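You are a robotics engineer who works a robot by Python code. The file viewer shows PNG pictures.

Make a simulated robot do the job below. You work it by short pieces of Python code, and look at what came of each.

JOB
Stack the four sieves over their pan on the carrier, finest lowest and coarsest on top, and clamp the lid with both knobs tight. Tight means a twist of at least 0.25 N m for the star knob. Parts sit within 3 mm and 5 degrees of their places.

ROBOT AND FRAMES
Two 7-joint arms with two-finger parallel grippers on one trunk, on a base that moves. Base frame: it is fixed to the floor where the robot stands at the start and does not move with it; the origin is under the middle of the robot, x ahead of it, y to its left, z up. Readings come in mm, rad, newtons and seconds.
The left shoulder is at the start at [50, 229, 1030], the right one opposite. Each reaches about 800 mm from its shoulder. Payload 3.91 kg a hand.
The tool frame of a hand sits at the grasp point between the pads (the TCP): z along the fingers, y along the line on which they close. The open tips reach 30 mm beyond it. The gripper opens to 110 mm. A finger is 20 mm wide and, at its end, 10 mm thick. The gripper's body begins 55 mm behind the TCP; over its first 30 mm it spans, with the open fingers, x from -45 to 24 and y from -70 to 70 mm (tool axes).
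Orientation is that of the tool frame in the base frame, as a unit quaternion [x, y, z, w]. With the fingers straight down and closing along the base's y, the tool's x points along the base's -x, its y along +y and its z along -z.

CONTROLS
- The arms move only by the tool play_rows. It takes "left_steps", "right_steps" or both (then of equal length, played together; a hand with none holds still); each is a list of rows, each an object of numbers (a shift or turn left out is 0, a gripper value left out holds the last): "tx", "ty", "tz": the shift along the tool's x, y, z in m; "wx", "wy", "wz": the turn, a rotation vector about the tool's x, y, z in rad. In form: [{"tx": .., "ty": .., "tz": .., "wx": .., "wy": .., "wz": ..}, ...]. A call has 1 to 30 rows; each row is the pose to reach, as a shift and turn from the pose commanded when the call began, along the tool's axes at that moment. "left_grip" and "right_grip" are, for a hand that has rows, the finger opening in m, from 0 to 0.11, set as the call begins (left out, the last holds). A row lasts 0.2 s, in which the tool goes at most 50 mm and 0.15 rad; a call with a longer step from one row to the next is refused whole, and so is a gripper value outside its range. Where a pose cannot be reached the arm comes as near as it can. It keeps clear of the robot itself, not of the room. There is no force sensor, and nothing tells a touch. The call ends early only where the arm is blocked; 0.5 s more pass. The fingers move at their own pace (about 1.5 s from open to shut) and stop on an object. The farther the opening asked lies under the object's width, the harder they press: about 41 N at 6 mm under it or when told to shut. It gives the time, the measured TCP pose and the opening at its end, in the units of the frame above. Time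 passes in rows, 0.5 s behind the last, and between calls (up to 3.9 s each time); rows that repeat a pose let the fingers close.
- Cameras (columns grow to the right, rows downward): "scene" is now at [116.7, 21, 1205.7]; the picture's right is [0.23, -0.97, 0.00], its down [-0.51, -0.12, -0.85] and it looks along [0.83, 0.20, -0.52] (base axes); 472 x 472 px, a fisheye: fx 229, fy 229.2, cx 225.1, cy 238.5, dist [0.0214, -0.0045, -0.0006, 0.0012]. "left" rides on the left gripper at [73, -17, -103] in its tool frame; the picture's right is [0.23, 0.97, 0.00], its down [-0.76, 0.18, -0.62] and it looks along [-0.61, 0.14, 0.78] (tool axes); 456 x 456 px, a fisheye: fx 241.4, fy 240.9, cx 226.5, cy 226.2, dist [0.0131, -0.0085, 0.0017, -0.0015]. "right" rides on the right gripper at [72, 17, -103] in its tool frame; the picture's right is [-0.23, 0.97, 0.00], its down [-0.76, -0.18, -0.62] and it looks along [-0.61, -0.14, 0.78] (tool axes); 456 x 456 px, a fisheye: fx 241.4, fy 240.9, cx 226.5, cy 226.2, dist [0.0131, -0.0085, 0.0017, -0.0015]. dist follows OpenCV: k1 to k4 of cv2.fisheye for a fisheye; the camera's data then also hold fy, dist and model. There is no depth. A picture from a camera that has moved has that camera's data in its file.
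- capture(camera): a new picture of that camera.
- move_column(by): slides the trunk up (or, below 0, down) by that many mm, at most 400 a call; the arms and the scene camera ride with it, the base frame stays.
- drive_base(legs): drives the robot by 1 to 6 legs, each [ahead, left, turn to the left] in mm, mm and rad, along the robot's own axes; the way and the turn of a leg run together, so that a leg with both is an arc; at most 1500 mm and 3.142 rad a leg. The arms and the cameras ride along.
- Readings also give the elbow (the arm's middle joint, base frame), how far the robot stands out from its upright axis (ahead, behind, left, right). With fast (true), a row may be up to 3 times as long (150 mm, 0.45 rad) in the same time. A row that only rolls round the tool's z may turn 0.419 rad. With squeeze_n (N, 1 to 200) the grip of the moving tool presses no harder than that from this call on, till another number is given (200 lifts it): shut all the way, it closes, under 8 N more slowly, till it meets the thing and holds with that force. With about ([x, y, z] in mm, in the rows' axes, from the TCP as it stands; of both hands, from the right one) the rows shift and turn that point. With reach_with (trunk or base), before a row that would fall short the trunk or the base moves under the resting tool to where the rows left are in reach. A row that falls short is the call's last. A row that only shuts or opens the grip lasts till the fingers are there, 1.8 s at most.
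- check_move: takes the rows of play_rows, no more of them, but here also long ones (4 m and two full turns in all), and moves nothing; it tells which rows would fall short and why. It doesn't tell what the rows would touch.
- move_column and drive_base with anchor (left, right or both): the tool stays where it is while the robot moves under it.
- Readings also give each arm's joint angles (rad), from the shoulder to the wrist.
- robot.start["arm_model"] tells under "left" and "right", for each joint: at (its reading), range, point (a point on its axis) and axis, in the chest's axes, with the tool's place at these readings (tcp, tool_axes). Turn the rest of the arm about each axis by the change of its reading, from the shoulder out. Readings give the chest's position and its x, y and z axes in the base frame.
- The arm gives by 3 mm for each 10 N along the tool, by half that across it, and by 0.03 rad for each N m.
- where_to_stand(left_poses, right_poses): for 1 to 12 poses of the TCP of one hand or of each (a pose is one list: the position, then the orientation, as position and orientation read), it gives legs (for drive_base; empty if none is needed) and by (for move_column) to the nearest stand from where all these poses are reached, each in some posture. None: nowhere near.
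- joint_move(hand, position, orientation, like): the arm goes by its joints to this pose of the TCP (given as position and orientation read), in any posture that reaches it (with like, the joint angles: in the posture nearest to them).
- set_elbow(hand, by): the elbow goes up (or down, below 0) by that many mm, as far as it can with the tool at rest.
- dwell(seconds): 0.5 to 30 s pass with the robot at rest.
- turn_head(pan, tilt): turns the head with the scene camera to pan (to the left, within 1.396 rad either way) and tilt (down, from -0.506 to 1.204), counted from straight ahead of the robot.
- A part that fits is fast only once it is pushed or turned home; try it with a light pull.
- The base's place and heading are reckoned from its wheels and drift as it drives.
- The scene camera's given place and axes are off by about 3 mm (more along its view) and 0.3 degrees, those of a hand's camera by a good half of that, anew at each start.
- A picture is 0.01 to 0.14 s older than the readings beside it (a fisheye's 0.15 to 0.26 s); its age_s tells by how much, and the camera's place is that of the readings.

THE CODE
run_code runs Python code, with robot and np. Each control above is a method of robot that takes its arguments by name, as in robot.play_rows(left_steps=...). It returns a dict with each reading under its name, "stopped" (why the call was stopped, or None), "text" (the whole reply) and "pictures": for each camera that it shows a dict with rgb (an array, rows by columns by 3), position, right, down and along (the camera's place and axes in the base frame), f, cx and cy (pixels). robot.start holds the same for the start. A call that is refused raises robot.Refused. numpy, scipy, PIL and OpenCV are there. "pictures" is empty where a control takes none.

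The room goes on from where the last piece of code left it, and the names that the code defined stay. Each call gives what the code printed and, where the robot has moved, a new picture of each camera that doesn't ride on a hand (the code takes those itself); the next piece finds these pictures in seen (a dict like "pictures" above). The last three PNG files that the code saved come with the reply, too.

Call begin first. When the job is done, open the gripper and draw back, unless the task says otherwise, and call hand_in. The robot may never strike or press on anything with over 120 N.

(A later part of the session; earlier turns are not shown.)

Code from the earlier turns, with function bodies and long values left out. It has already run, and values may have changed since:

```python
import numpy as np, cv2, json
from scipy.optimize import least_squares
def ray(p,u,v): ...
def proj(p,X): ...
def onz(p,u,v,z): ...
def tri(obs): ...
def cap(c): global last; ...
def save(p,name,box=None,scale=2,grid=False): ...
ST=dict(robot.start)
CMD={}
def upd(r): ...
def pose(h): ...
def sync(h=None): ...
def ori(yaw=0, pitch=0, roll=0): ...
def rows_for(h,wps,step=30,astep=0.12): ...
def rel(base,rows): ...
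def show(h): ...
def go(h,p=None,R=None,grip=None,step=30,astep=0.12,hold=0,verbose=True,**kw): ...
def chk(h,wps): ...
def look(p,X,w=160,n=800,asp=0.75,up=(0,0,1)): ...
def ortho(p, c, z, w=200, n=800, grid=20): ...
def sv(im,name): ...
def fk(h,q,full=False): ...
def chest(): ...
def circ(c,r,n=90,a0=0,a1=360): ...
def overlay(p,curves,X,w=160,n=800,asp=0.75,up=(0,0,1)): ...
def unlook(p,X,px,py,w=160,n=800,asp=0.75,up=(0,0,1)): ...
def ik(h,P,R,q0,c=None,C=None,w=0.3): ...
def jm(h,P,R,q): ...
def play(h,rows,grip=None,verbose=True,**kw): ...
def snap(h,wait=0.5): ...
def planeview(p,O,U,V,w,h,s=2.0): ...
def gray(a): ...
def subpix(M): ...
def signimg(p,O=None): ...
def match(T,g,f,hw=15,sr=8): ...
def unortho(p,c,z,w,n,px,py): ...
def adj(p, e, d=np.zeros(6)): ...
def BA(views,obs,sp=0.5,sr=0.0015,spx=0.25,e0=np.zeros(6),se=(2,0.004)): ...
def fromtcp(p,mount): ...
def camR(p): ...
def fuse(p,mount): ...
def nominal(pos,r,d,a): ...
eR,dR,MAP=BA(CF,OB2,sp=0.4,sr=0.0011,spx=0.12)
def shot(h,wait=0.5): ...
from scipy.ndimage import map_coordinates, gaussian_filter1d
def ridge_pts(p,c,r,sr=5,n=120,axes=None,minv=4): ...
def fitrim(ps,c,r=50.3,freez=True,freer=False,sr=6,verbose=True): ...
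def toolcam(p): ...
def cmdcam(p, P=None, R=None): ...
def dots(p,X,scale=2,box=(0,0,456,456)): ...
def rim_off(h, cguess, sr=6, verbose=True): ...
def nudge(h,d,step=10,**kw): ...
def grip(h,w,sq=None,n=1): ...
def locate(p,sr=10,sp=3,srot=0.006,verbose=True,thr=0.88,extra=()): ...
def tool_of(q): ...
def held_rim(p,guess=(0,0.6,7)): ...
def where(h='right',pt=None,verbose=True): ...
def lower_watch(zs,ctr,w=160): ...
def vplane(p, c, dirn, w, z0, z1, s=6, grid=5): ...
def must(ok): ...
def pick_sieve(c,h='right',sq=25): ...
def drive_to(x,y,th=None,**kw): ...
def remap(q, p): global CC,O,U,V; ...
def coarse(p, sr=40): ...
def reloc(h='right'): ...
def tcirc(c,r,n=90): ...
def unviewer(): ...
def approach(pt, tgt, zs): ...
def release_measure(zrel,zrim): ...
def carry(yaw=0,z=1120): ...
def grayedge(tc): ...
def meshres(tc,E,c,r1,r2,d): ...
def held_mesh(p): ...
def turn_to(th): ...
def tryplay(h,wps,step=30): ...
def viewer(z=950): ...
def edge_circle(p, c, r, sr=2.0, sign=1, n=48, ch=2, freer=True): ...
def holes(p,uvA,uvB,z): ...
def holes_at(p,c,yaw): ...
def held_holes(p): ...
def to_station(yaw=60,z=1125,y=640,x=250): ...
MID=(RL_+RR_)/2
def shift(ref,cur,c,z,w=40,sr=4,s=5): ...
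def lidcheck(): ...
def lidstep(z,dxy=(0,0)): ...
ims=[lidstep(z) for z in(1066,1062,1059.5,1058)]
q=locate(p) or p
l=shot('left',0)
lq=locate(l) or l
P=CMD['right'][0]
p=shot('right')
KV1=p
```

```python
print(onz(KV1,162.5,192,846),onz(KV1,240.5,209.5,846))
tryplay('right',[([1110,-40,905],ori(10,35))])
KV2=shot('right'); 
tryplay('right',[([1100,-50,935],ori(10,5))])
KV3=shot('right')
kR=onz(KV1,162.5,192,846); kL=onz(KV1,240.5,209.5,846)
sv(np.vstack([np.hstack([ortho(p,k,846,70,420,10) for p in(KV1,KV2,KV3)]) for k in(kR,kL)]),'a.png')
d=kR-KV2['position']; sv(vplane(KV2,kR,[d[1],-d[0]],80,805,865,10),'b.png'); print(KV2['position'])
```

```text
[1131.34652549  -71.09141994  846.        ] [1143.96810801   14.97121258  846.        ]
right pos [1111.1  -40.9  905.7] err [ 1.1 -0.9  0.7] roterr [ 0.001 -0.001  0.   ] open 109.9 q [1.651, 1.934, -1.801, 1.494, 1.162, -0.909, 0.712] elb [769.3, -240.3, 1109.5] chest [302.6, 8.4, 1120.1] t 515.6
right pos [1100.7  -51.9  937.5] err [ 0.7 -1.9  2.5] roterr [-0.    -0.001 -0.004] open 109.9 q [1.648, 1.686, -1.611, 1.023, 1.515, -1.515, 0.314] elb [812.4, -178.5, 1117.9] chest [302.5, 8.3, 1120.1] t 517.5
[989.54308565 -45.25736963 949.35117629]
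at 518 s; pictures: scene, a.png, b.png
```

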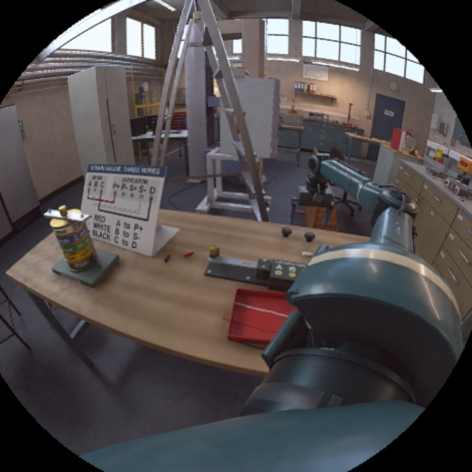

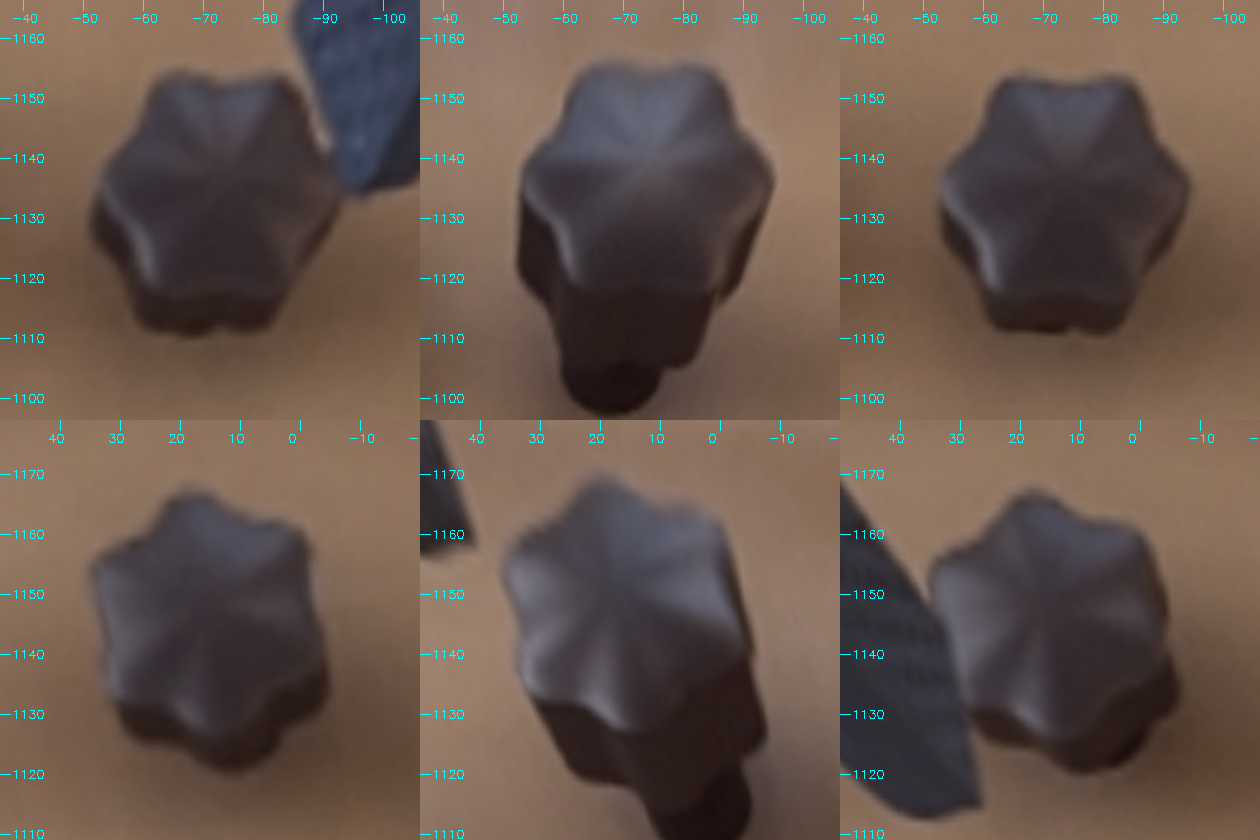

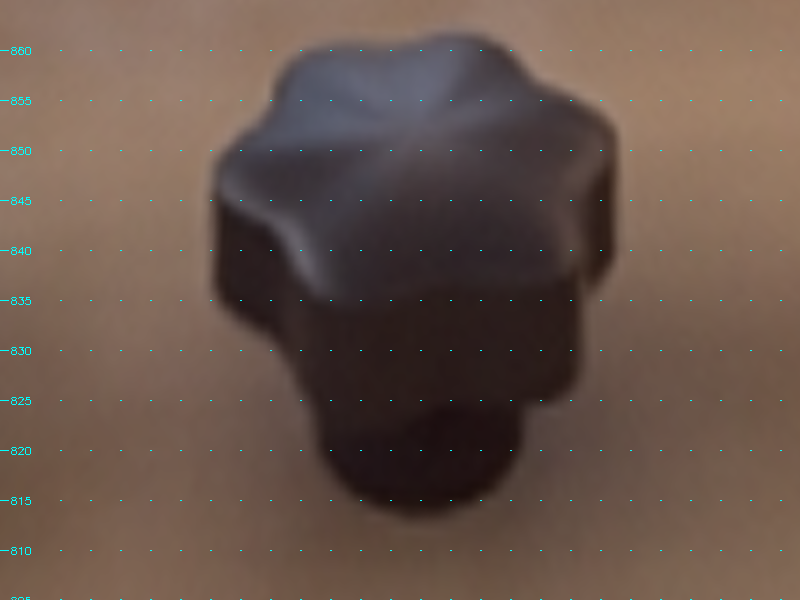

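```python
def knob_edge(p,c,rmin=13,rmax=34,n=90,mask=None):
    # silhouette points of the dark knob, searched on the plane through its middle
    g=p['rgb'][...,0].astype(np.float32); a=np.radians(np.arange(n)*360/n); rr=np.arange(rmin,rmax,0.1)
    Q=np.array(c)+rr[None,:,None]*np.stack([np.cos(a),np.sin(a),0*a],1)[:,None,:]
    uv=proj(p,Q.reshape(-1,3)); I=map_coordinates(g,[uv[:,1],uv[:,0]],order=3).reshape(n,-1); uv=uv.reshape(n,-1,2)
    gI=np.gradient(gaussian_filter1d(np.log(I+15),3,axis=1,mode='nearest'),axis=1); j=gI.argmax(1)
    return uv[np.arange(n),j]
def star_r(th,t0,R0=18.7,A=1.7): return R0+A*np.cos(6*(th-t0))
def star_res(p,D,x,y,zt,t0,R0=18.7,A=1.7,h=12.5):
    o=p['position']; best=np.full(len(D),1e9)
    for z in np.linspace(zt-h,zt,9):
        X=o+D*((z-o[2])/D[:,2])[:,None]; dx,dy=X[:,0]-x,X[:,1]-y
        best=np.minimum(best,np.hypot(dx,dy)-star_r(np.arctan2(dy,dx),t0,R0,A))
    return best
def star_curve(c,t0,dz=0):
    a=np.radians(np.arange(0,360,3)); r=star_r(a,np.radians(t0)); return np.stack([c[0]+r*np.cos(a),c[1]+r*np.sin(a),np.full(len(a),c[2]+dz)],1)
def fit_knob(p,c,t0=None,verbose=True):
    c=np.array(c,float)
    for it in range(2):
        E=knob_edge(p,c-[0,0,6]); D=np.array([ray(p,*u) for u in E]); best=None
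        for t in ([0,15,30,45] if t0 is None else [t0]):
            s=least_squares(lambda x: star_res(p,D,x[0],x[1],c[2],x[2],x[3]),[c[0],c[1],np.radians(t),18.7],loss='cauchy',f_scale=0.3,x_scale=[1,1,.05,1])
            if best is None or s.cost<best.cost: best=s
        c[:2]=best.x[:2]; t0=np.degrees(best.x[2])%60
    if verbose: print('knob',c.round(2),'lobe az',round(t0,1),'R0',best.x[3].round(2),'med',np.median(np.abs(best.fun)).round(2))
    return c,t0
for p in (KV1,KV3): fit_knob(p,[1134.5,-73.3,847]); fit_knob(p,[1146.5,14,847])
drive_to(322,-15); 
tryplay('right',[([1134,-73,925],ori(29,0))]); grip('right',62,None,3)
p=shot('right'); q=cmdcam(p); kR,t0=fit_knob(q,[1134.5,-73.3,847]); sv(overlay(q,[star_curve(kR,t0),star_curve(kR,t0,-12.5)],kR,100,700,1),'a.png')
```

```text
knob [1135.07  -73.21  847.  ] lobe az 28.2 R0 18.54 med 0.28
knob [1146.48   15.45  847.  ] lobe az 10.2 R0 18.49 med 0.32
knob [1134.68  -73.66  847.  ] lobe az 29.1 R0 18.62 med 0.23
knob [1146.13   15.1   847.  ] lobe az 9.1 R0 18.57 med 0.26
base [319.6, -13.8, 1.159] took 1.1 []
right pos [1134.3  -72.6  924.8] err [ 0.3  0.4 -0.2] roterr [0.002 0.001 0.001] open 109.9 q [1.602, 1.545, -1.628, 0.75, 1.588, -1.553, -0.145] elb [844.7, -161.2, 1120.1] chest [322.3, -15.0, 1120.5] t 520.3
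opening 62.1 t 522.2
knob [1134.7   -73.22  847.  ] lobe az 29.3 R0 18.86 med 0.15
at 523 s; pictures: scene, a.png
```

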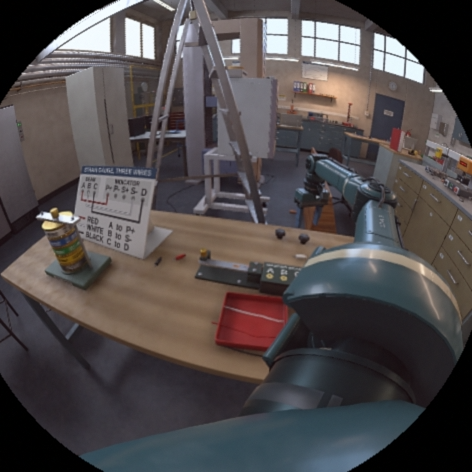

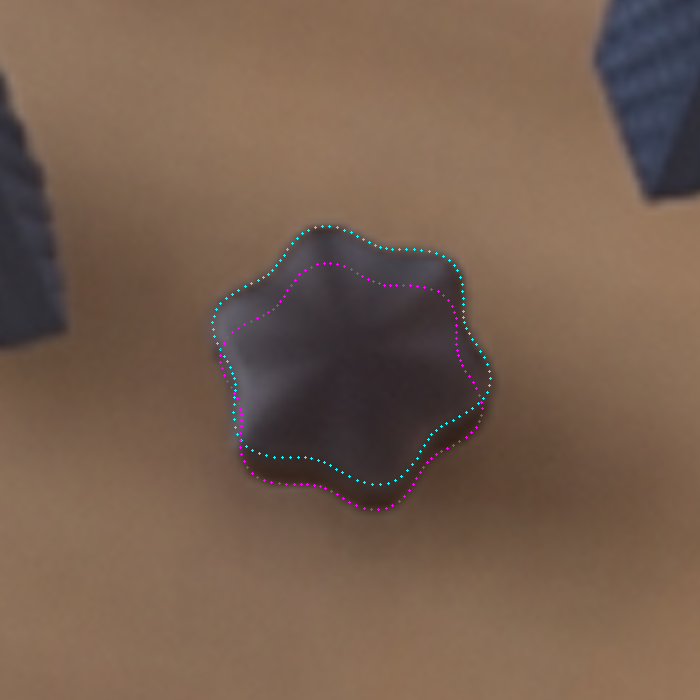

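```python
def pick_knob(k,t0):
    must(go('right',[k[0],k[1],885]+CMD['right'][1].apply([0,-0.8,0]),step=8,verbose=False))
    for i in range(3):
        q=cmdcam(shot('right')); k,t0=fit_knob(q,k,t0); e=k-CMD['right'][0]-CMD['right'][1].apply([0,0.8,0]); print('err',e.round(2))
        if np.hypot(*e[:2])<0.5 or i==2: break
        must(nudge('right',[e[0],e[1],0]))
    assert np.hypot(*e[:2])<2
    must(go('right',[*CMD['right'][0][:2],859],step=5,verbose=False))
    for i in range(2):
        q=cmdcam(shot('right')); k,t0=fit_knob(q,k,t0); e=k-CMD['right'][0]-CMD['right'][1].apply([0,0.8,0]); print('err',e.round(2))
        if np.hypot(*e[:2])<0.6 or i==1: break
        must(nudge('right',[e[0],e[1],0]))
    return q,k,t0
q,kR,t0=pick_knob(kR,t0); PRE=q
a=dots(q,np.vstack([star_curve(kR,t0),star_curve(kR,t0,-12.5)]),5,(160,130,300,260))
grip('right',0,25,6); p=shot('right'); b=dots(cmdcam(p),np.vstack([star_curve(kR,t0),star_curve(kR,t0,-12.5)]),5,(160,130,300,260))
sv(np.hstack([a,b]),'a.png'); show('right')
```

```text
knob [1135.58  -73.41  847.  ] lobe az 29.0 R0 18.96 med 0.11
err [  0.88  -0.19 -38.  ]
knob [1135.43  -73.08  847.  ] lobe az 28.8 R0 18.87 med 0.13
err [ -0.15   0.33 -38.  ]
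knob [1135.56  -73.24  847.  ] lobe az 28.9 R0 18.91 med 0.15
err [ -0.02   0.17 -12.  ]
opening 38.6 t 530.2
right pos [1135.1  -72.9  858.7] err [-0.9  1.2 -0.3] roterr [0.002 0.001 0.001] open 38.6 q [1.396, 1.497, -1.731, 0.684, 1.826, -1.351, -0.19] elb [847.2, -147.6, 1109.0] chest [322.4, -15.0, 1120.5] t 530.7
at 531 s; pictures: scene, a.png
```

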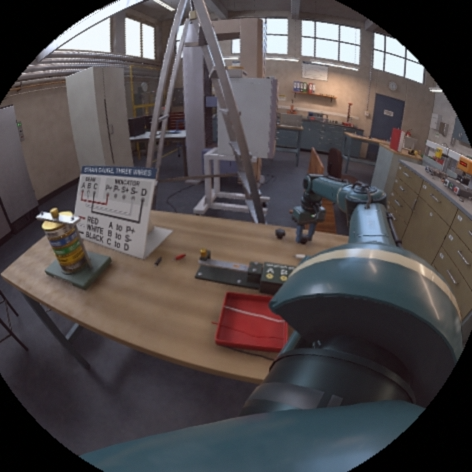

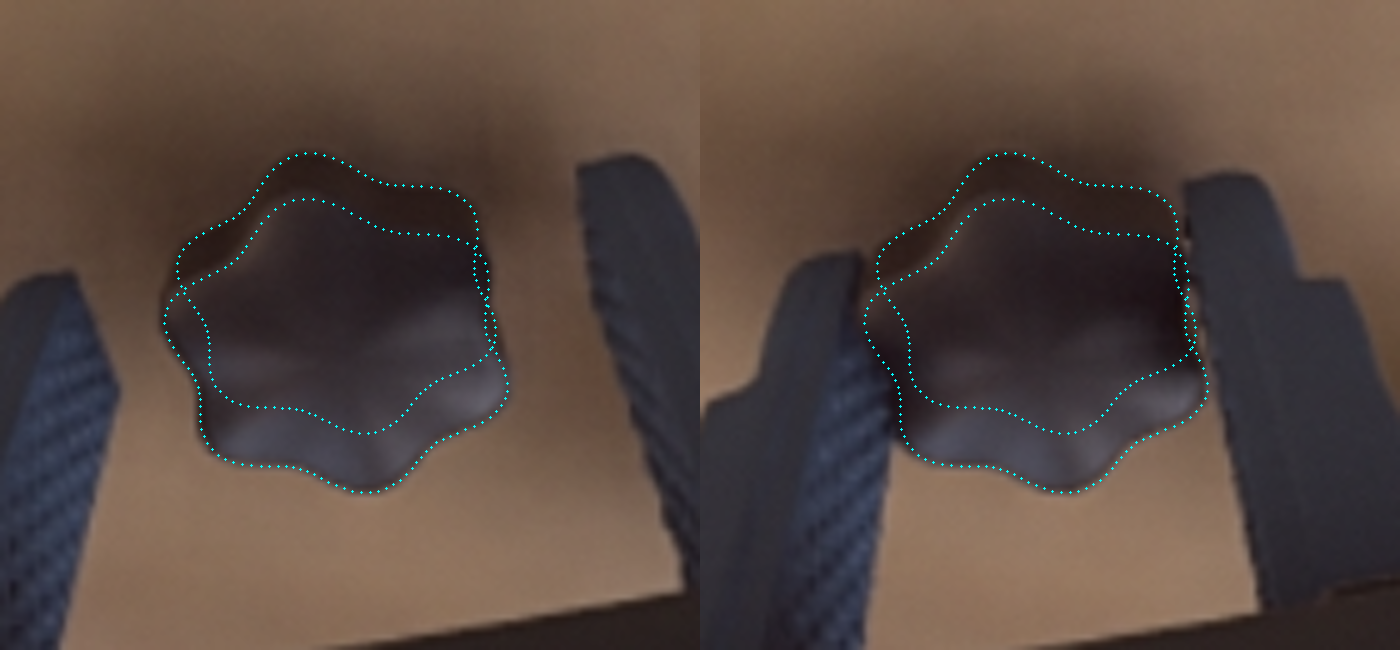

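```python
must(nudge('right',[0,0,30],step=8))
tryplay('right',[([1120,-60,950],ori(29)),([1030,90,990],ori(50)),([900,220,1040],ori(70)),([700,255,1120],ori(85))])
drive_to(250,-15)
p=to_station(60,1130,y=630,x=255); KP=np.array([0.,0.85,39.]); X,q=where(pt=KP); save(q,'a.png'); print(ST['right_opening'])
```

```text
right pos [ 699.6  256.1 1118.7] err [-0.4  1.1 -1.3] roterr [-0.003 -0.003  0.005] open 38.6 q [2.019, 0.93, -1.511, 1.861, 1.963, -1.883, 0.677] elb [839.8, 10.1, 1204.2] chest [322.5, -15.1, 1120.0] t 537.2
base [249.7, -16.6, 1.152] took 1.5 []
base [255.0, -17.2, 0.025] 3.3
base [248.5, 634.3, -0.001] took 6.5 []
right pos [ 742.   657.4 1132.2] err [0.9 1.9 2.2] roterr [0.001 0.005 0.004] open 38.6 q [1.974, 0.033, -1.525, 1.047, 1.897, -1.822, 0.019] elb [585.0, 415.1, 1241.8] chest [250.3, 633.8, 1119.1] t 552.6
coarse (np.float32(0.8710716), np.int64(-4), np.int64(2))
locate n 17 rms 0.02 d [2.1  0.84 0.71] [-1.1 -1.2  9.8]
remap shift [ 2.3 -3.4  0. ] yaw -0.0098 CC [ 773.4  672.1 1035.1]
locate n 17 rms 0.03 d [-0.39 -0.26  0.79] [-0.8 -1.3 -0.4]
held [ 0.    0.85 39.  ] in map [ 740.3   657.29 1091.83] minus centre [-33.09 -14.79] tilt [-0.0049 -0.0016 -0.0052]
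38.6
at 554 s; pictures: scene, a.png
```

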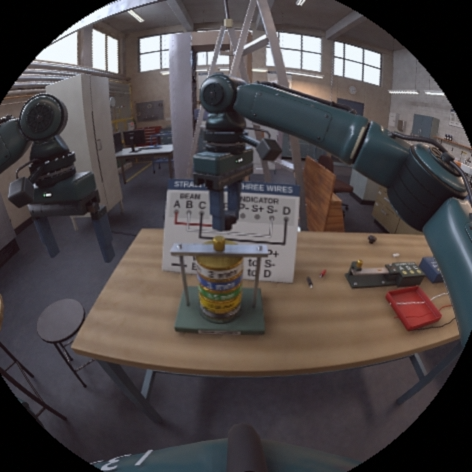

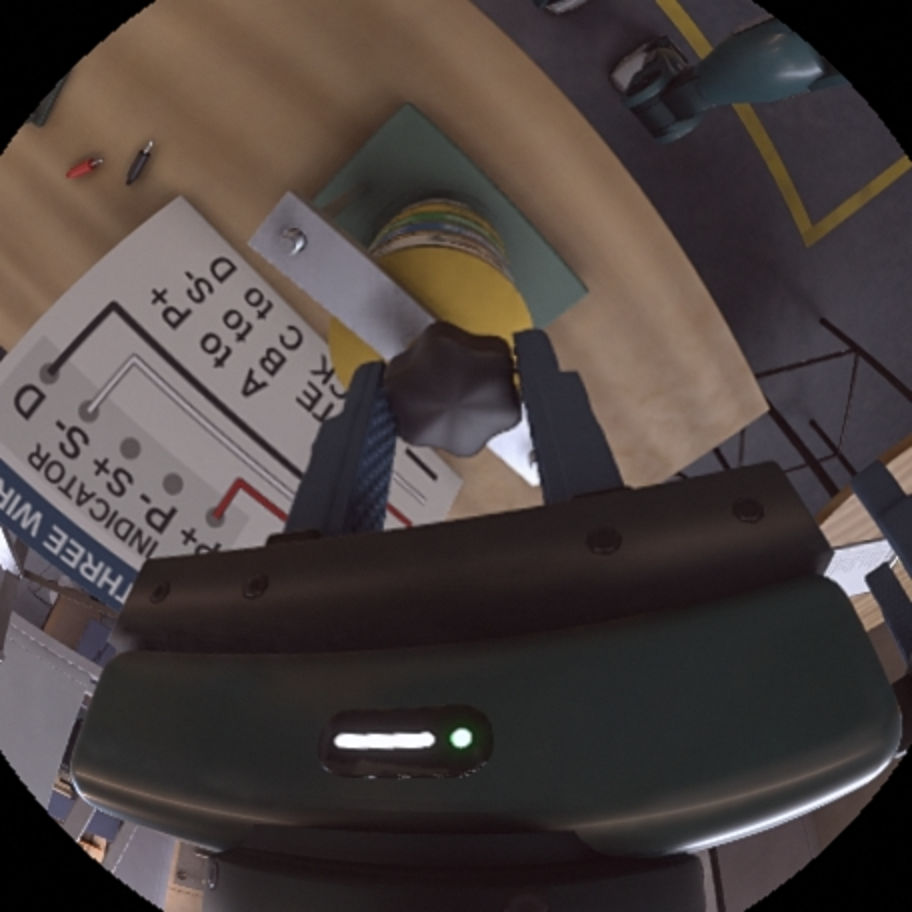

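```python
viewer(1050)
ROD=MAP[100].copy(); print(ROD)
u=np.array([0.5,0.866,0])
must(go('right',[ROD[0]+22*u[0],ROD[1]+22*u[1],1120],verbose=False))
must(go('right',[ROD[0]+22*u[0],ROD[1]+22*u[1],1088],step=8))
X,q=where(pt=KP); RQ=q
sv(ortho(q,ROD,1035.1,50,750,5),'a.png'); save(q,'b.png')
```

```text
left pos [ 670.3  807.3 1050.9] err [1.9 0.2 0.9] roterr [-0.005 -0.006  0.001] open 110.1 q [1.649, 1.395, -1.545, 2.391, 1.321, -0.616, 0.384] elb [374.1, 1165.6, 1128.7] chest [250.3, 633.8, 1119.1] t 556.6
[ 774.3549302   586.83532103 1035.19066019]
right pos [ 784.8  605.6 1087.5] err [-0.6 -0.3 -0.5] roterr [ 0.003  0.002 -0.004] open 38.6 q [1.883, 0.136, -1.573, 1.049, 1.817, -1.763, -0.117] elb [591.4, 381.1, 1215.3] chest [250.0, 634.2, 1121.4] t 558.7
locate n 14 rms 0.04 d [-0.6  -0.49  0.43] [-1.7 -0.8 -1.5]
held [ 0.    0.85 39.  ] in map [ 784.32  605.66 1048.78] minus centre [ 10.93 -66.42] tilt [-0.0049 -0.0022  0.0021]
at 559 s; pictures: scene, a.png, b.png
```

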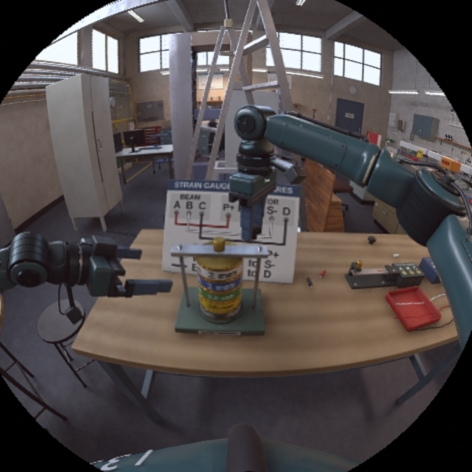

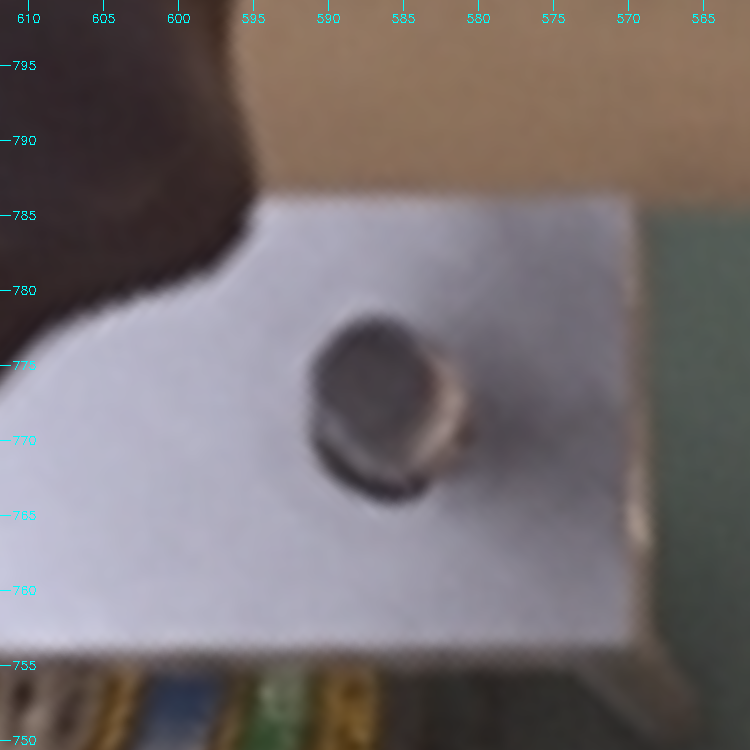

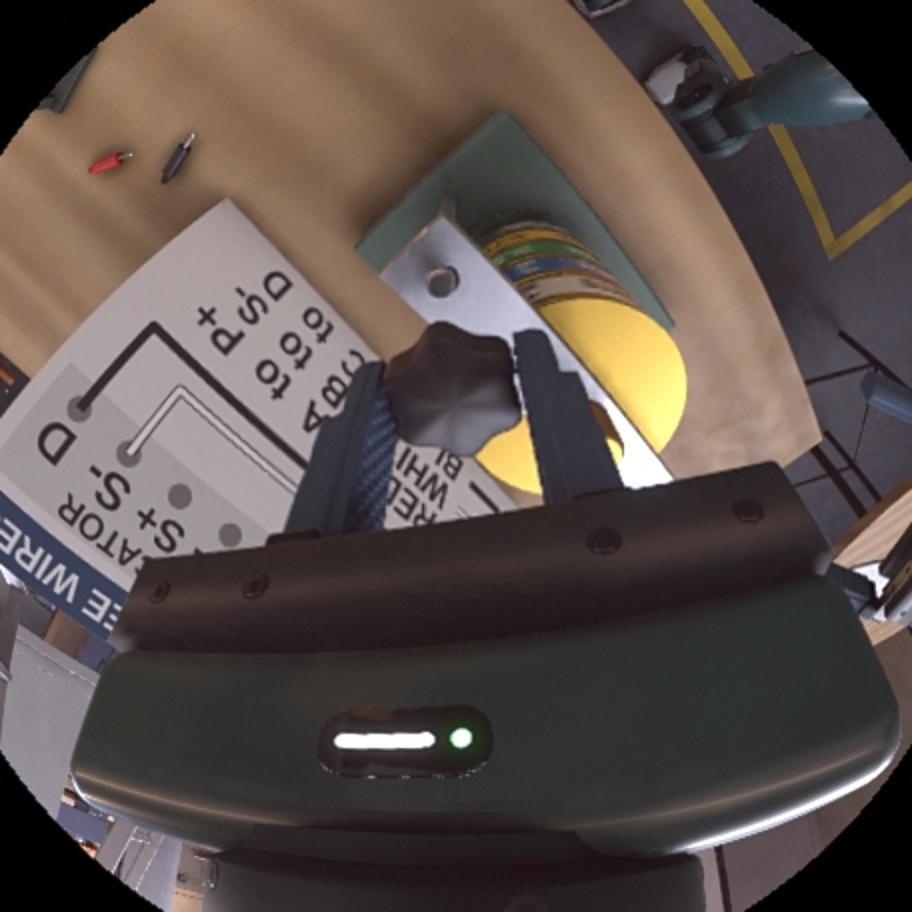

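```python
def over_rod(z,tol=0.4,n=3):
    X,q=where(pt=KP,verbose=False)
    must(go('right',[*(CMD['right'][0][:2]-(X-ROD)[:2]),CMD['right'][0][2]],step=8,verbose=False))
    for i in range(n+1):
        X,q=where(pt=KP,verbose=False); e=(X-ROD)[:2]; print('hub minus rod',(X-ROD).round(2))
        if i>0 and (np.hypot(*e)<tol or i==n): break
        must(go('right',[*(CMD['right'][0][:2]-0.8*e),z],step=4,verbose=False))
    return X,q
def side(w=70,n=700,dz=8):
    l=shot('left',0); a=dict(lq); a['rgb']=l['rgb']; d=ROD-a['position']
    return vplane(a,ROD,[d[1],-d[0]],w,1035+dz-30,1035+dz+30,n/w)
X,q=over_rod(1078)
l=shot('left',0); lq=locate(l) or l
sv(side(),'a.png'); save(q,'b.png')
```

```text
hub minus rod [-0.17 -0.   13.19]
hub minus rod [-0.09  0.62  3.44]
hub minus rod [ 0.97 -0.37  3.22]
hub minus rod [-0.21  0.67  4.25]
locate n 13 rms 0.18 d [ 0.49 -0.87  0.46] [-3.  -0.7  4.6]
at 565 s; pictures: scene, a.png, b.png
```

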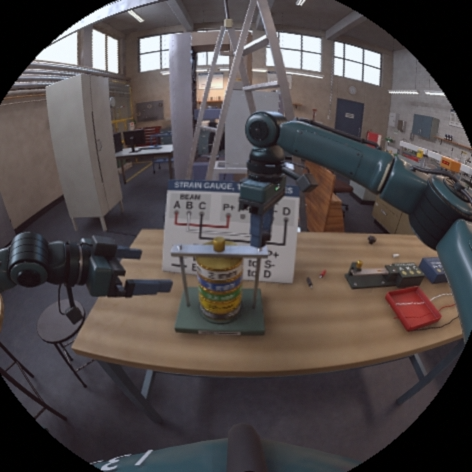

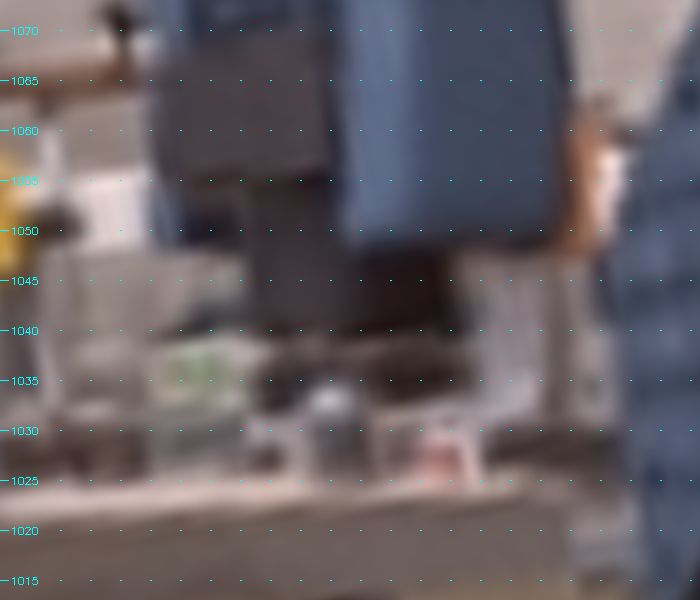

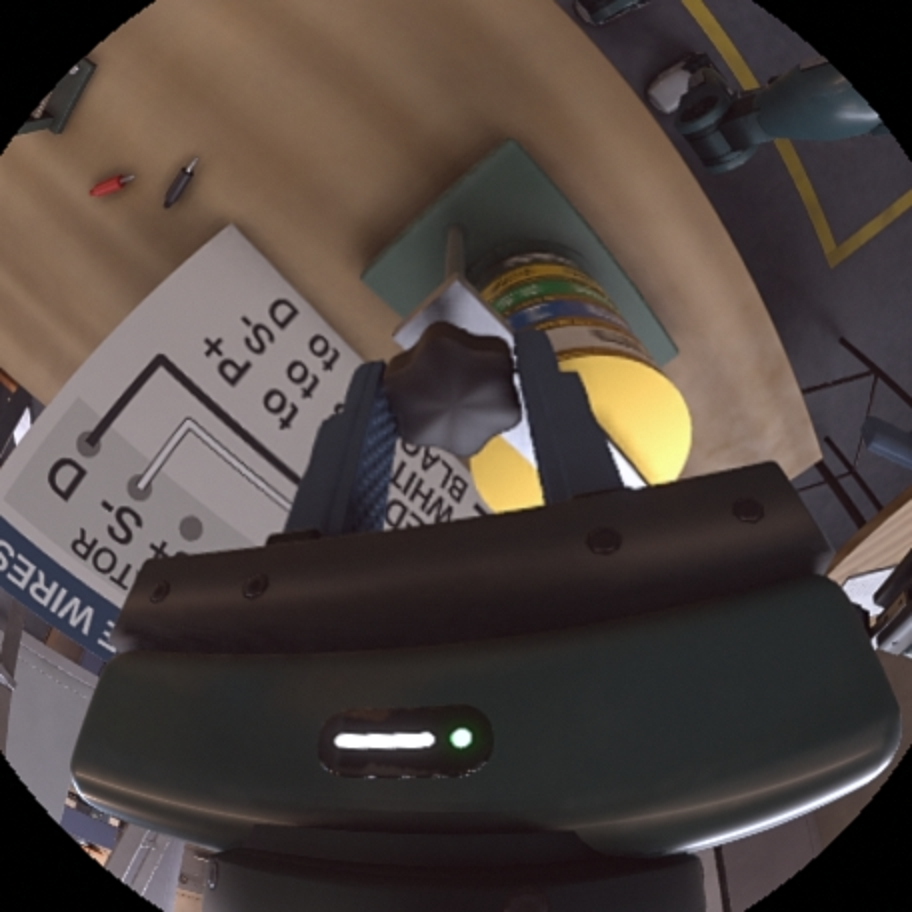

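```python
def tall(l,rod,lq):
    a=dict(lq); a['rgb']=l['rgb']; d=rod-a['position']; im=vplane(a,rod,[d[1],-d[0]],60,930,1075,8)
    im[::4,240]=(255,0,255); return im,a,d
im,a,d=tall(l,ROD,lq)
raw=planeview(a,np.array([ROD[0],ROD[1],1075])-np.array([d[1],-d[0],0])/np.hypot(*d[:2])*30,np.array([d[1],-d[0],0])/np.hypot(*d[:2]),np.array([0,0,-1.]),60,145,8)[0]
sv(np.hstack([im,raw]),'a.png')
```

```text
at 565 s; pictures: a.png
```

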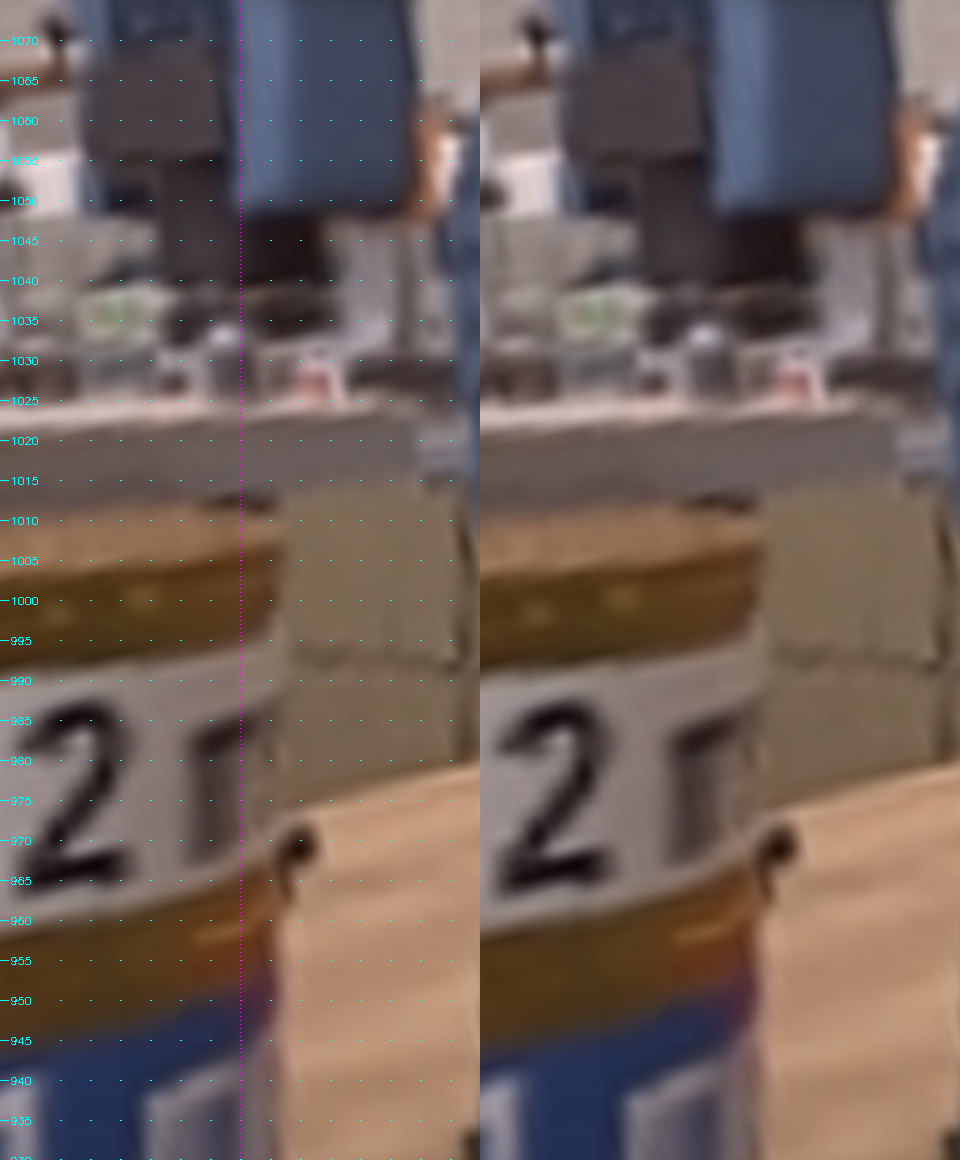

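```python
def knobstep(z,dxy=(0,0),yaw=None,n=420,astep=0.12):
    must(go('right',[CMD['right'][0][0]+dxy[0],CMD['right'][0][1]+dxy[1],z],None if yaw is None else ori(yaw),step=2,astep=astep,verbose=False))
    X,q=where(pt=KP,verbose=False); print(z,'hub minus rod',(X-ROD).round(2),'free would be',round(z-39-1035.1,1),'tcp',pose('right')[0],'open',ST['right_opening'])
    im=side(70,n); cv2.putText(im,str(z),(n-60,15),0,0.5,(255,255,0),1); return im
ims=[knobstep(1075,(0.1,-0.3)),knobstep(1072.5),knobstep(1070.5),knobstep(1068.5)]
sv(np.hstack(ims),'a.png')
```

```text
1075 hub minus rod [ 0.01 -0.21  1.59] free would be 0.9 tcp [ 775.3  586.3 1075.8] open 38.6
1072.5 hub minus rod [-0.16 -0.03 -1.02] free would be -1.6 tcp [ 774.9  587.6 1072.7] open 38.6
1070.5 hub minus rod [ 0.12  0.72 -3.67] free would be -3.6 tcp [ 774.3  588.6 1070.9] open 38.6
1068.5 hub minus rod [ 0.15  0.7  -3.69] free would be -5.6 tcp [ 774.3  588.6 1070.9] open 38.6
at 569 s; pictures: scene, a.png
```

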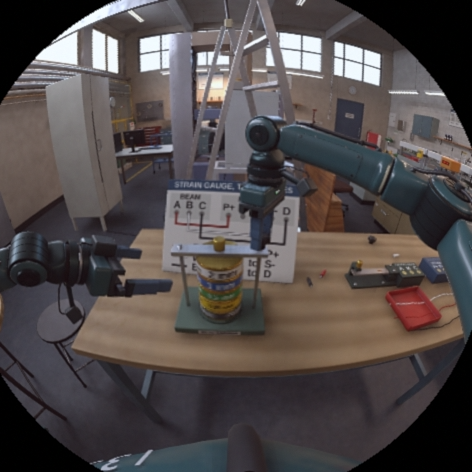

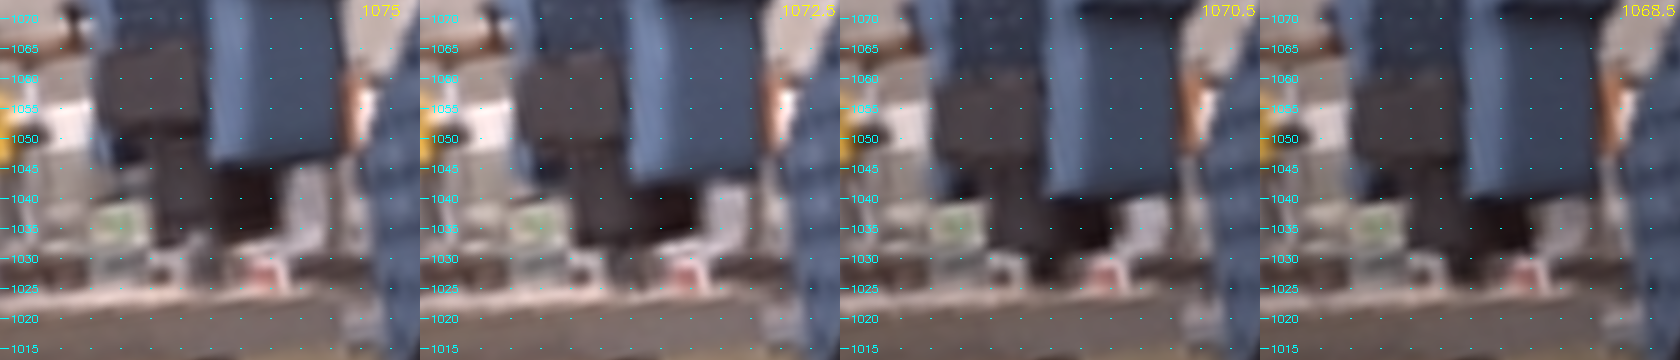

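```python
YAW=60.
def turn(d,z=None,astep=0.15,n=420,loc=True):
    global YAW
    z=CMD['right'][0][2] if z is None else z; P0_=CMD['right'][0].copy(); k=max(1,int(np.ceil(abs(np.radians(d))/astep)))
    rows=[(np.array([P0_[0],P0_[1],P0_[2]+(z-P0_[2])*i/k]),ori(YAW+d*i/k)) for i in range(1,k+1)]
    ok=play('right',rows,verbose=False); YAW+=d
    p=shot('right'); q=locate(p,verbose=False) if loc else None; src='map' if q else 'read'; q=q or p
    P,R=tool_of(q); X=P+R.apply(KP); lag=(R*ori(YAW).inv()).as_rotvec(); lagr=(pose('right')[1]*ori(YAW).inv()).as_rotvec()
    print('yaw',YAW,'z',round(z,1),src,'hub-rod',(X-ROD).round(2),'lag',lag.round(4),'lag read',lagr[2].round(4),'q7',ST['right_joint angles'][6],'open',ST['right_opening'])
    if not ok: raise RuntimeError('stopped')
    im=side(70,n); cv2.putText(im,str(YAW),(n-60,15),0,0.5,(255,255,0),1); return im,q
out=[turn(-30) for i in range(4)]
sv(np.hstack([o[0] for o in out]),'a.png'); save(out[-1][1],'b.png')
```

```text
locate: only 3
yaw 30.0 z 1068.5 read hub-rod [-0.56  1.76 -3.81] lag [-0.0008  0.0025  0.0068] lag read 0.0066 q7 0.436 open 38.6
yaw 0.0 z 1068.5 map hub-rod [ 1.1   1.04 -4.16] lag [-0.0028  0.0018  0.0009] lag read 0.002 q7 0.96 open 38.6
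yaw -30.0 z 1068.5 map hub-rod [ 1.85 -0.2  -4.41] lag [ 0.0009  0.0043 -0.0001] lag read -0.0003 q7 1.477 open 38.6
yaw -60.0 z 1068.5 map hub-rod [ 0.94 -0.76 -4.87] lag [0.003  0.0009 0.0033] lag read 0.0027 q7 1.986 open 38.6
at 575 s; pictures: scene, a.png, b.png
```

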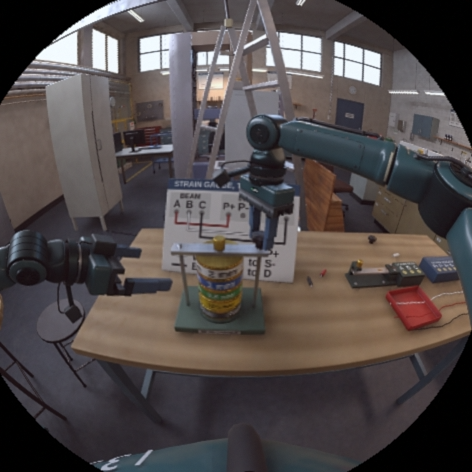

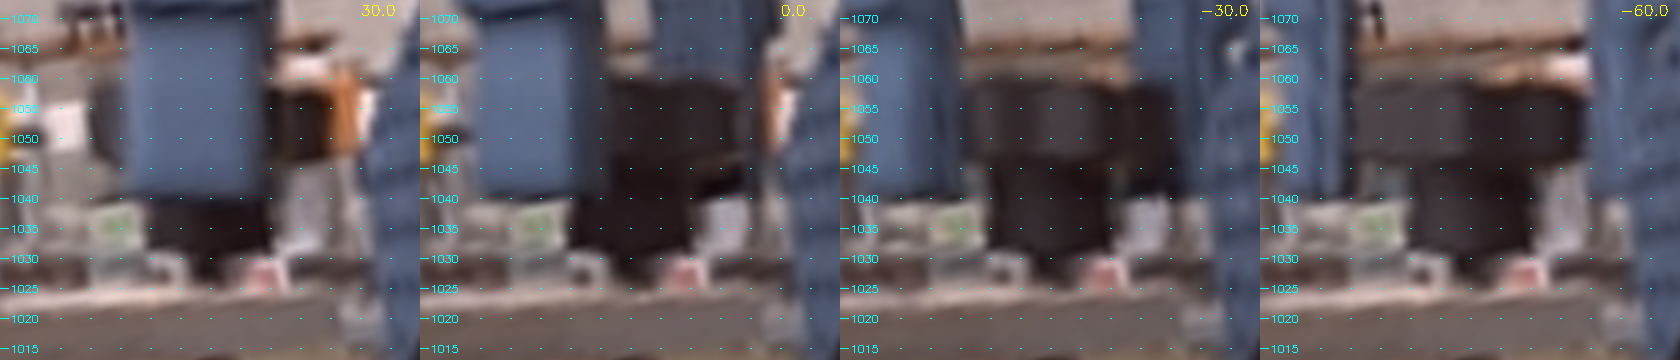

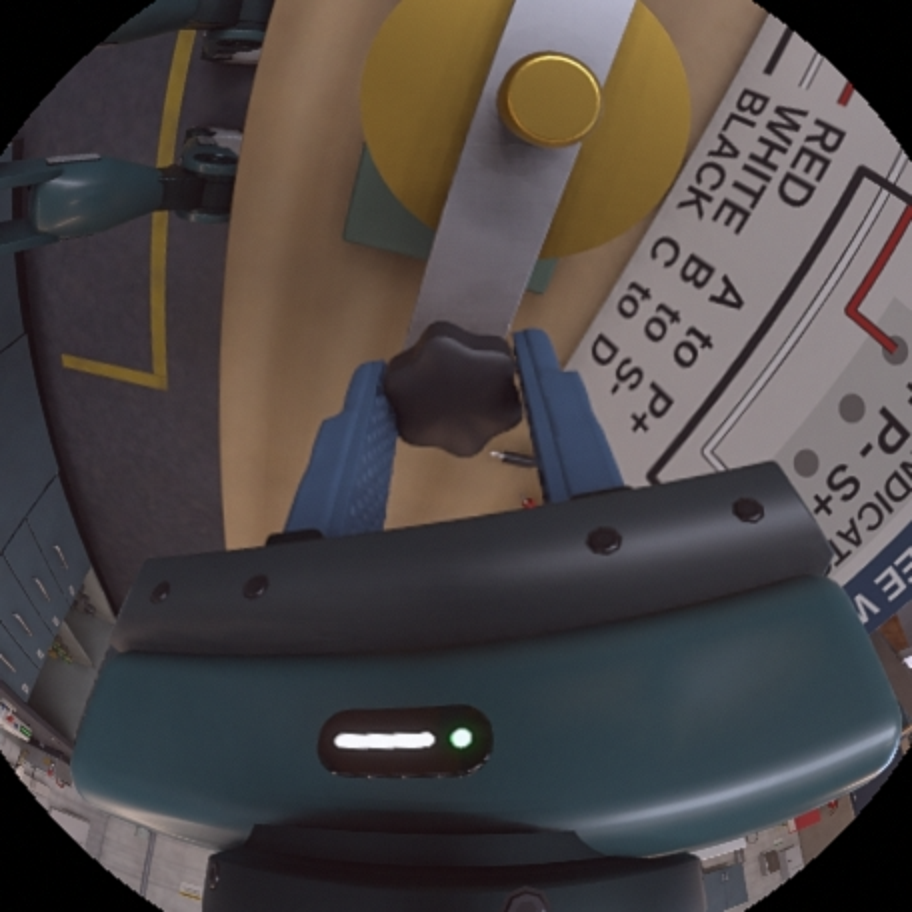

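```python
o1=turn(-40,1068.0)
o2=turn(0,1072.5)
o3=turn(0,1069.3)
sv(np.hstack([o[0] for o in(o1,o2,o3)]),'a.png')
```

```text
yaw -100.0 z 1068.0 map hub-rod [ 0.26 -0.06 -4.94] lag [ 0.001  -0.0012 -0.0043] lag read -0.0024 q7 2.676 open 38.6
yaw -100.0 z 1072.5 map hub-rod [ 0.23 -0.02 -4.94] lag [ 0.0001 -0.     -0.0041] lag read -0.0024 q7 2.676 open 38.6
yaw -100.0 z 1069.3 map hub-rod [ 0.25 -0.   -4.91] lag [ 0.0005 -0.0006 -0.0044] lag read -0.0024 q7 2.676 open 38.6
at 579 s; pictures: scene, a.png
```

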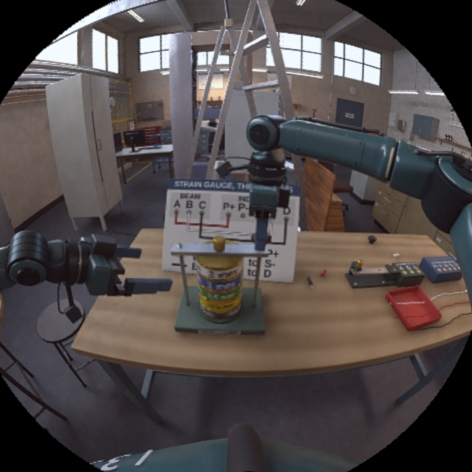

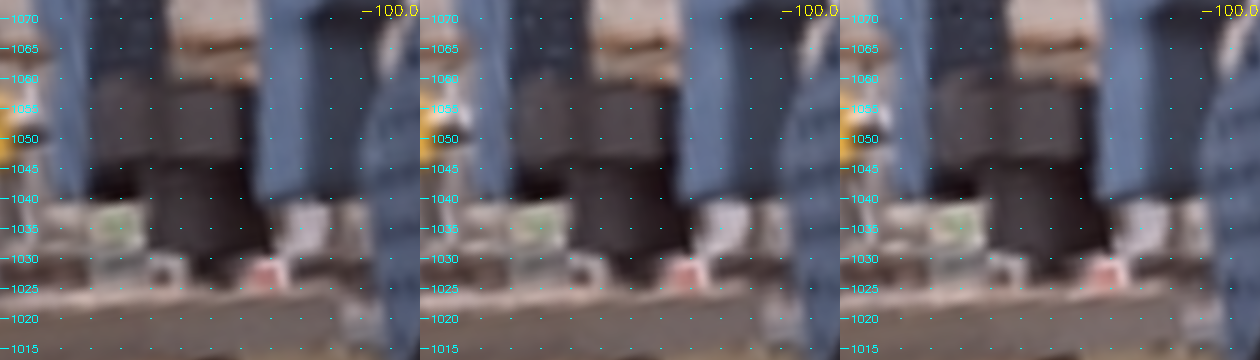

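```python
def rewind(to,z=None,sq=25):
    global YAW
    grip('right',56,None,2); P=CMD['right'][0].copy()
    if z is not None: P[2]=z
    k=max(1,int(np.ceil(abs(np.radians(to-YAW))/0.3)))
    must(play('right',[(P,ori(YAW+(to-YAW)*i/k)) for i in range(1,k+1)],verbose=False)); YAW=to
    p=shot('right'); grip('right',0,sq,5); p2=shot('right'); show('right'); return p,p2
pa,pb=rewind(200.)
out=[turn(-60,1069.0-0.3*i,astep=0.2,n=340,loc=i>0) for i in range(5)]
sv(np.hstack([o[0] for o in out]),'a.png'); sv(np.hstack([cv2.resize(x['rgb'][130:260,160:300],None,fx=4,fy=4,interpolation=cv2.INTER_CUBIC) for x in(pa,pb,out[-1][1])]),'b.png')
```

```text
opening 55.5 t 579.8
opening 38.6 t 587.0
right pos [ 774.9  586.  1070. ] err [-0.  -0.5  0.7] roterr [-0.     0.002  0.001] open 38.3 q [1.794, 0.225, -1.457, 1.187, 1.714, -1.803, -2.501] elb [596.9, 354.9, 1188.4] chest [249.1, 634.0, 1118.1] t 587.5
yaw 140.0 z 1069.0 read hub-rod [-0.53 -0.12 -4.48] lag [-0.0009  0.001   0.0017] lag read 0.0021 q7 -1.457 open 38.3
yaw 80.0 z 1068.7 map hub-rod [-0.02  0.51 -4.85] lag [ 0.0028  0.0003 -0.004 ] lag read -0.0068 q7 -0.414 open 38.3
locate: only 2
yaw 20.0 z 1068.4 read hub-rod [ 0.27  1.91 -5.68] lag [ 0.0017 -0.0044 -0.0007] lag read -0.0013 q7 0.618 open 38.3
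yaw -40.0 z 1068.1 map hub-rod [ 1.79 -0.54 -5.77] lag [-0.0009 -0.0001 -0.0019] lag read 0.0002 q7 1.655 open 38.3
yaw -100.0 z 1067.8 map hub-rod [ 0.21 -0.22 -6.32] lag [-0.0037 -0.0024 -0.0075] lag read -0.0068 q7 2.681 open 38.3
at 598 s; pictures: scene, a.png, b.png
```

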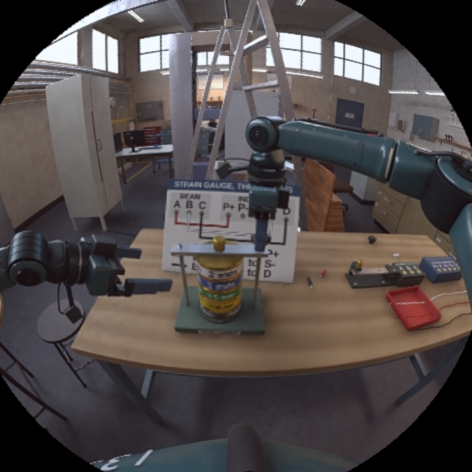

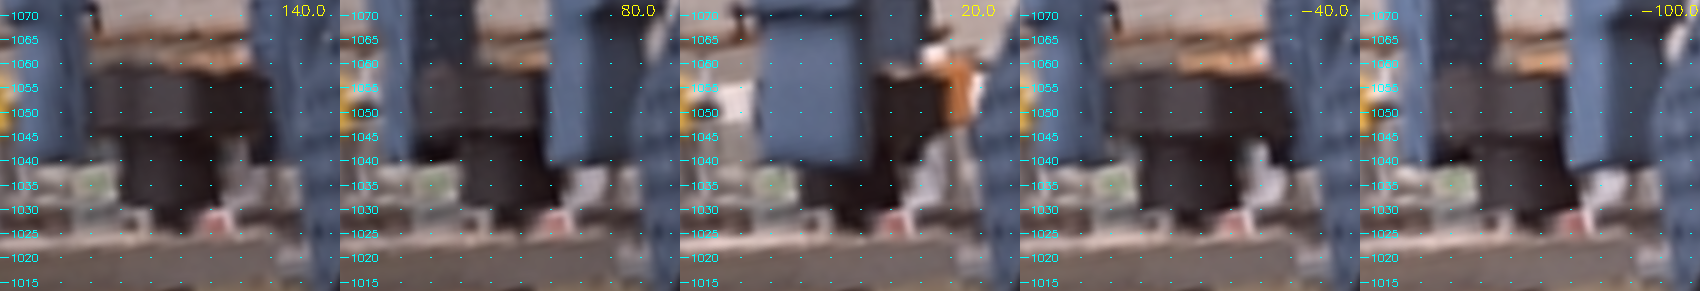

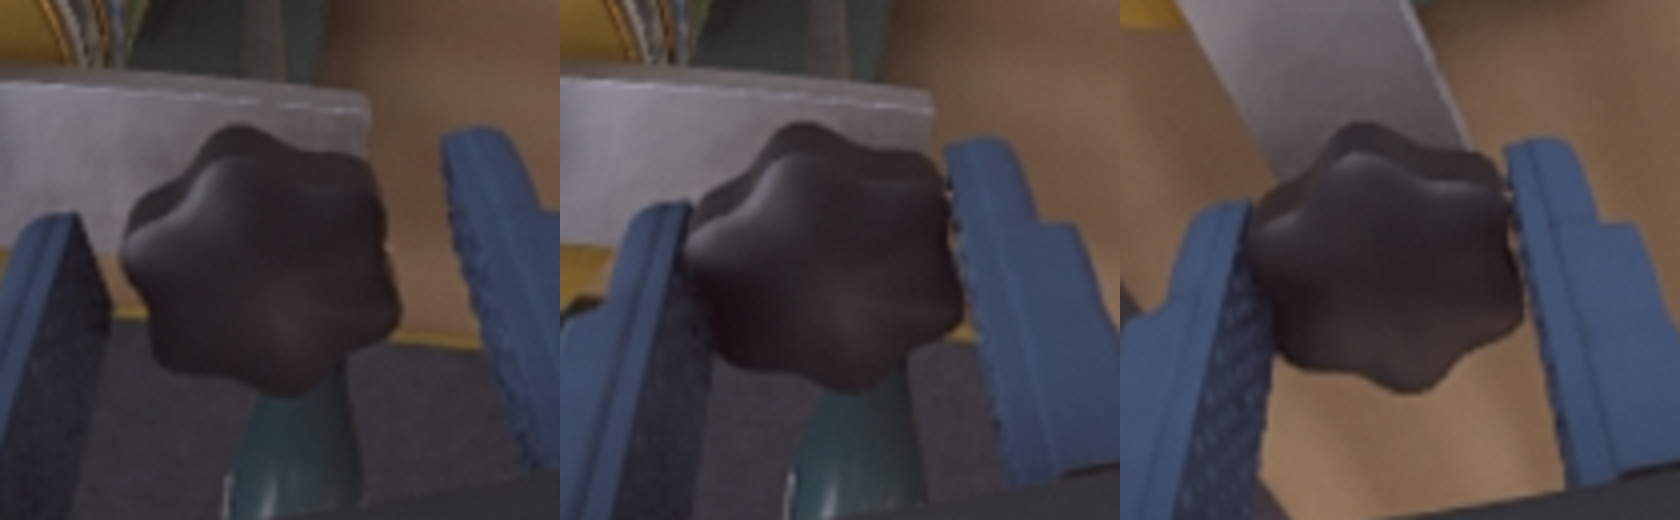

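```python
pa,pb=rewind(200.,1067.5)
out=[turn(-60,1067.3-0.33*i,astep=0.2,n=340,loc=i in(1,3,4)) for i in range(5)]
sv(np.hstack([o[0] for o in out]),'a.png'); sv(np.hstack([cv2.resize(x['rgb'][130:260,160:300],None,fx=4,fy=4,interpolation=cv2.INTER_CUBIC) for x in(pa,pb,out[-1][1])]),'b.png')
```

```text
opening 56.2 t 598.3
opening 38.6 t 605.7
right pos [ 774.9  587.3 1068.5] err [-0.   0.8  1. ] roterr [ 0.002  0.    -0.003] open 38.6 q [1.796, 0.23, -1.47, 1.192, 1.723, -1.789, -2.503] elb [598.0, 354.1, 1192.1] chest [250.3, 635.3, 1119.5] t 606.2
yaw 140.0 z 1067.3 read hub-rod [-0.32  0.64 -6.09] lag [ 0.0013 -0.0026 -0.0029] lag read -0.0042 q7 -1.452 open 38.6
yaw 80.0 z 1067.0 map hub-rod [-0.09  0.02 -6.87] lag [-0.0007 -0.0006  0.0006] lag read 0.0004 q7 -0.417 open 38.6
yaw 20.0 z 1066.6 read hub-rod [-0.23  1.57 -6.95] lag [ 0.0018 -0.0016 -0.005 ] lag read -0.0053 q7 0.627 open 38.6
yaw -40.0 z 1066.3 map hub-rod [ 1.35 -0.22 -7.85] lag [ 0.0015 -0.0002  0.002 ] lag read 0.0021 q7 1.655 open 38.6
yaw -100.0 z 1066.0 map hub-rod [ 0.31  0.4  -8.16] lag [-0.001  -0.0019 -0.0026] lag read 0.0004 q7 2.677 open 38.6
at 616 s; pictures: scene, a.png, b.png
```

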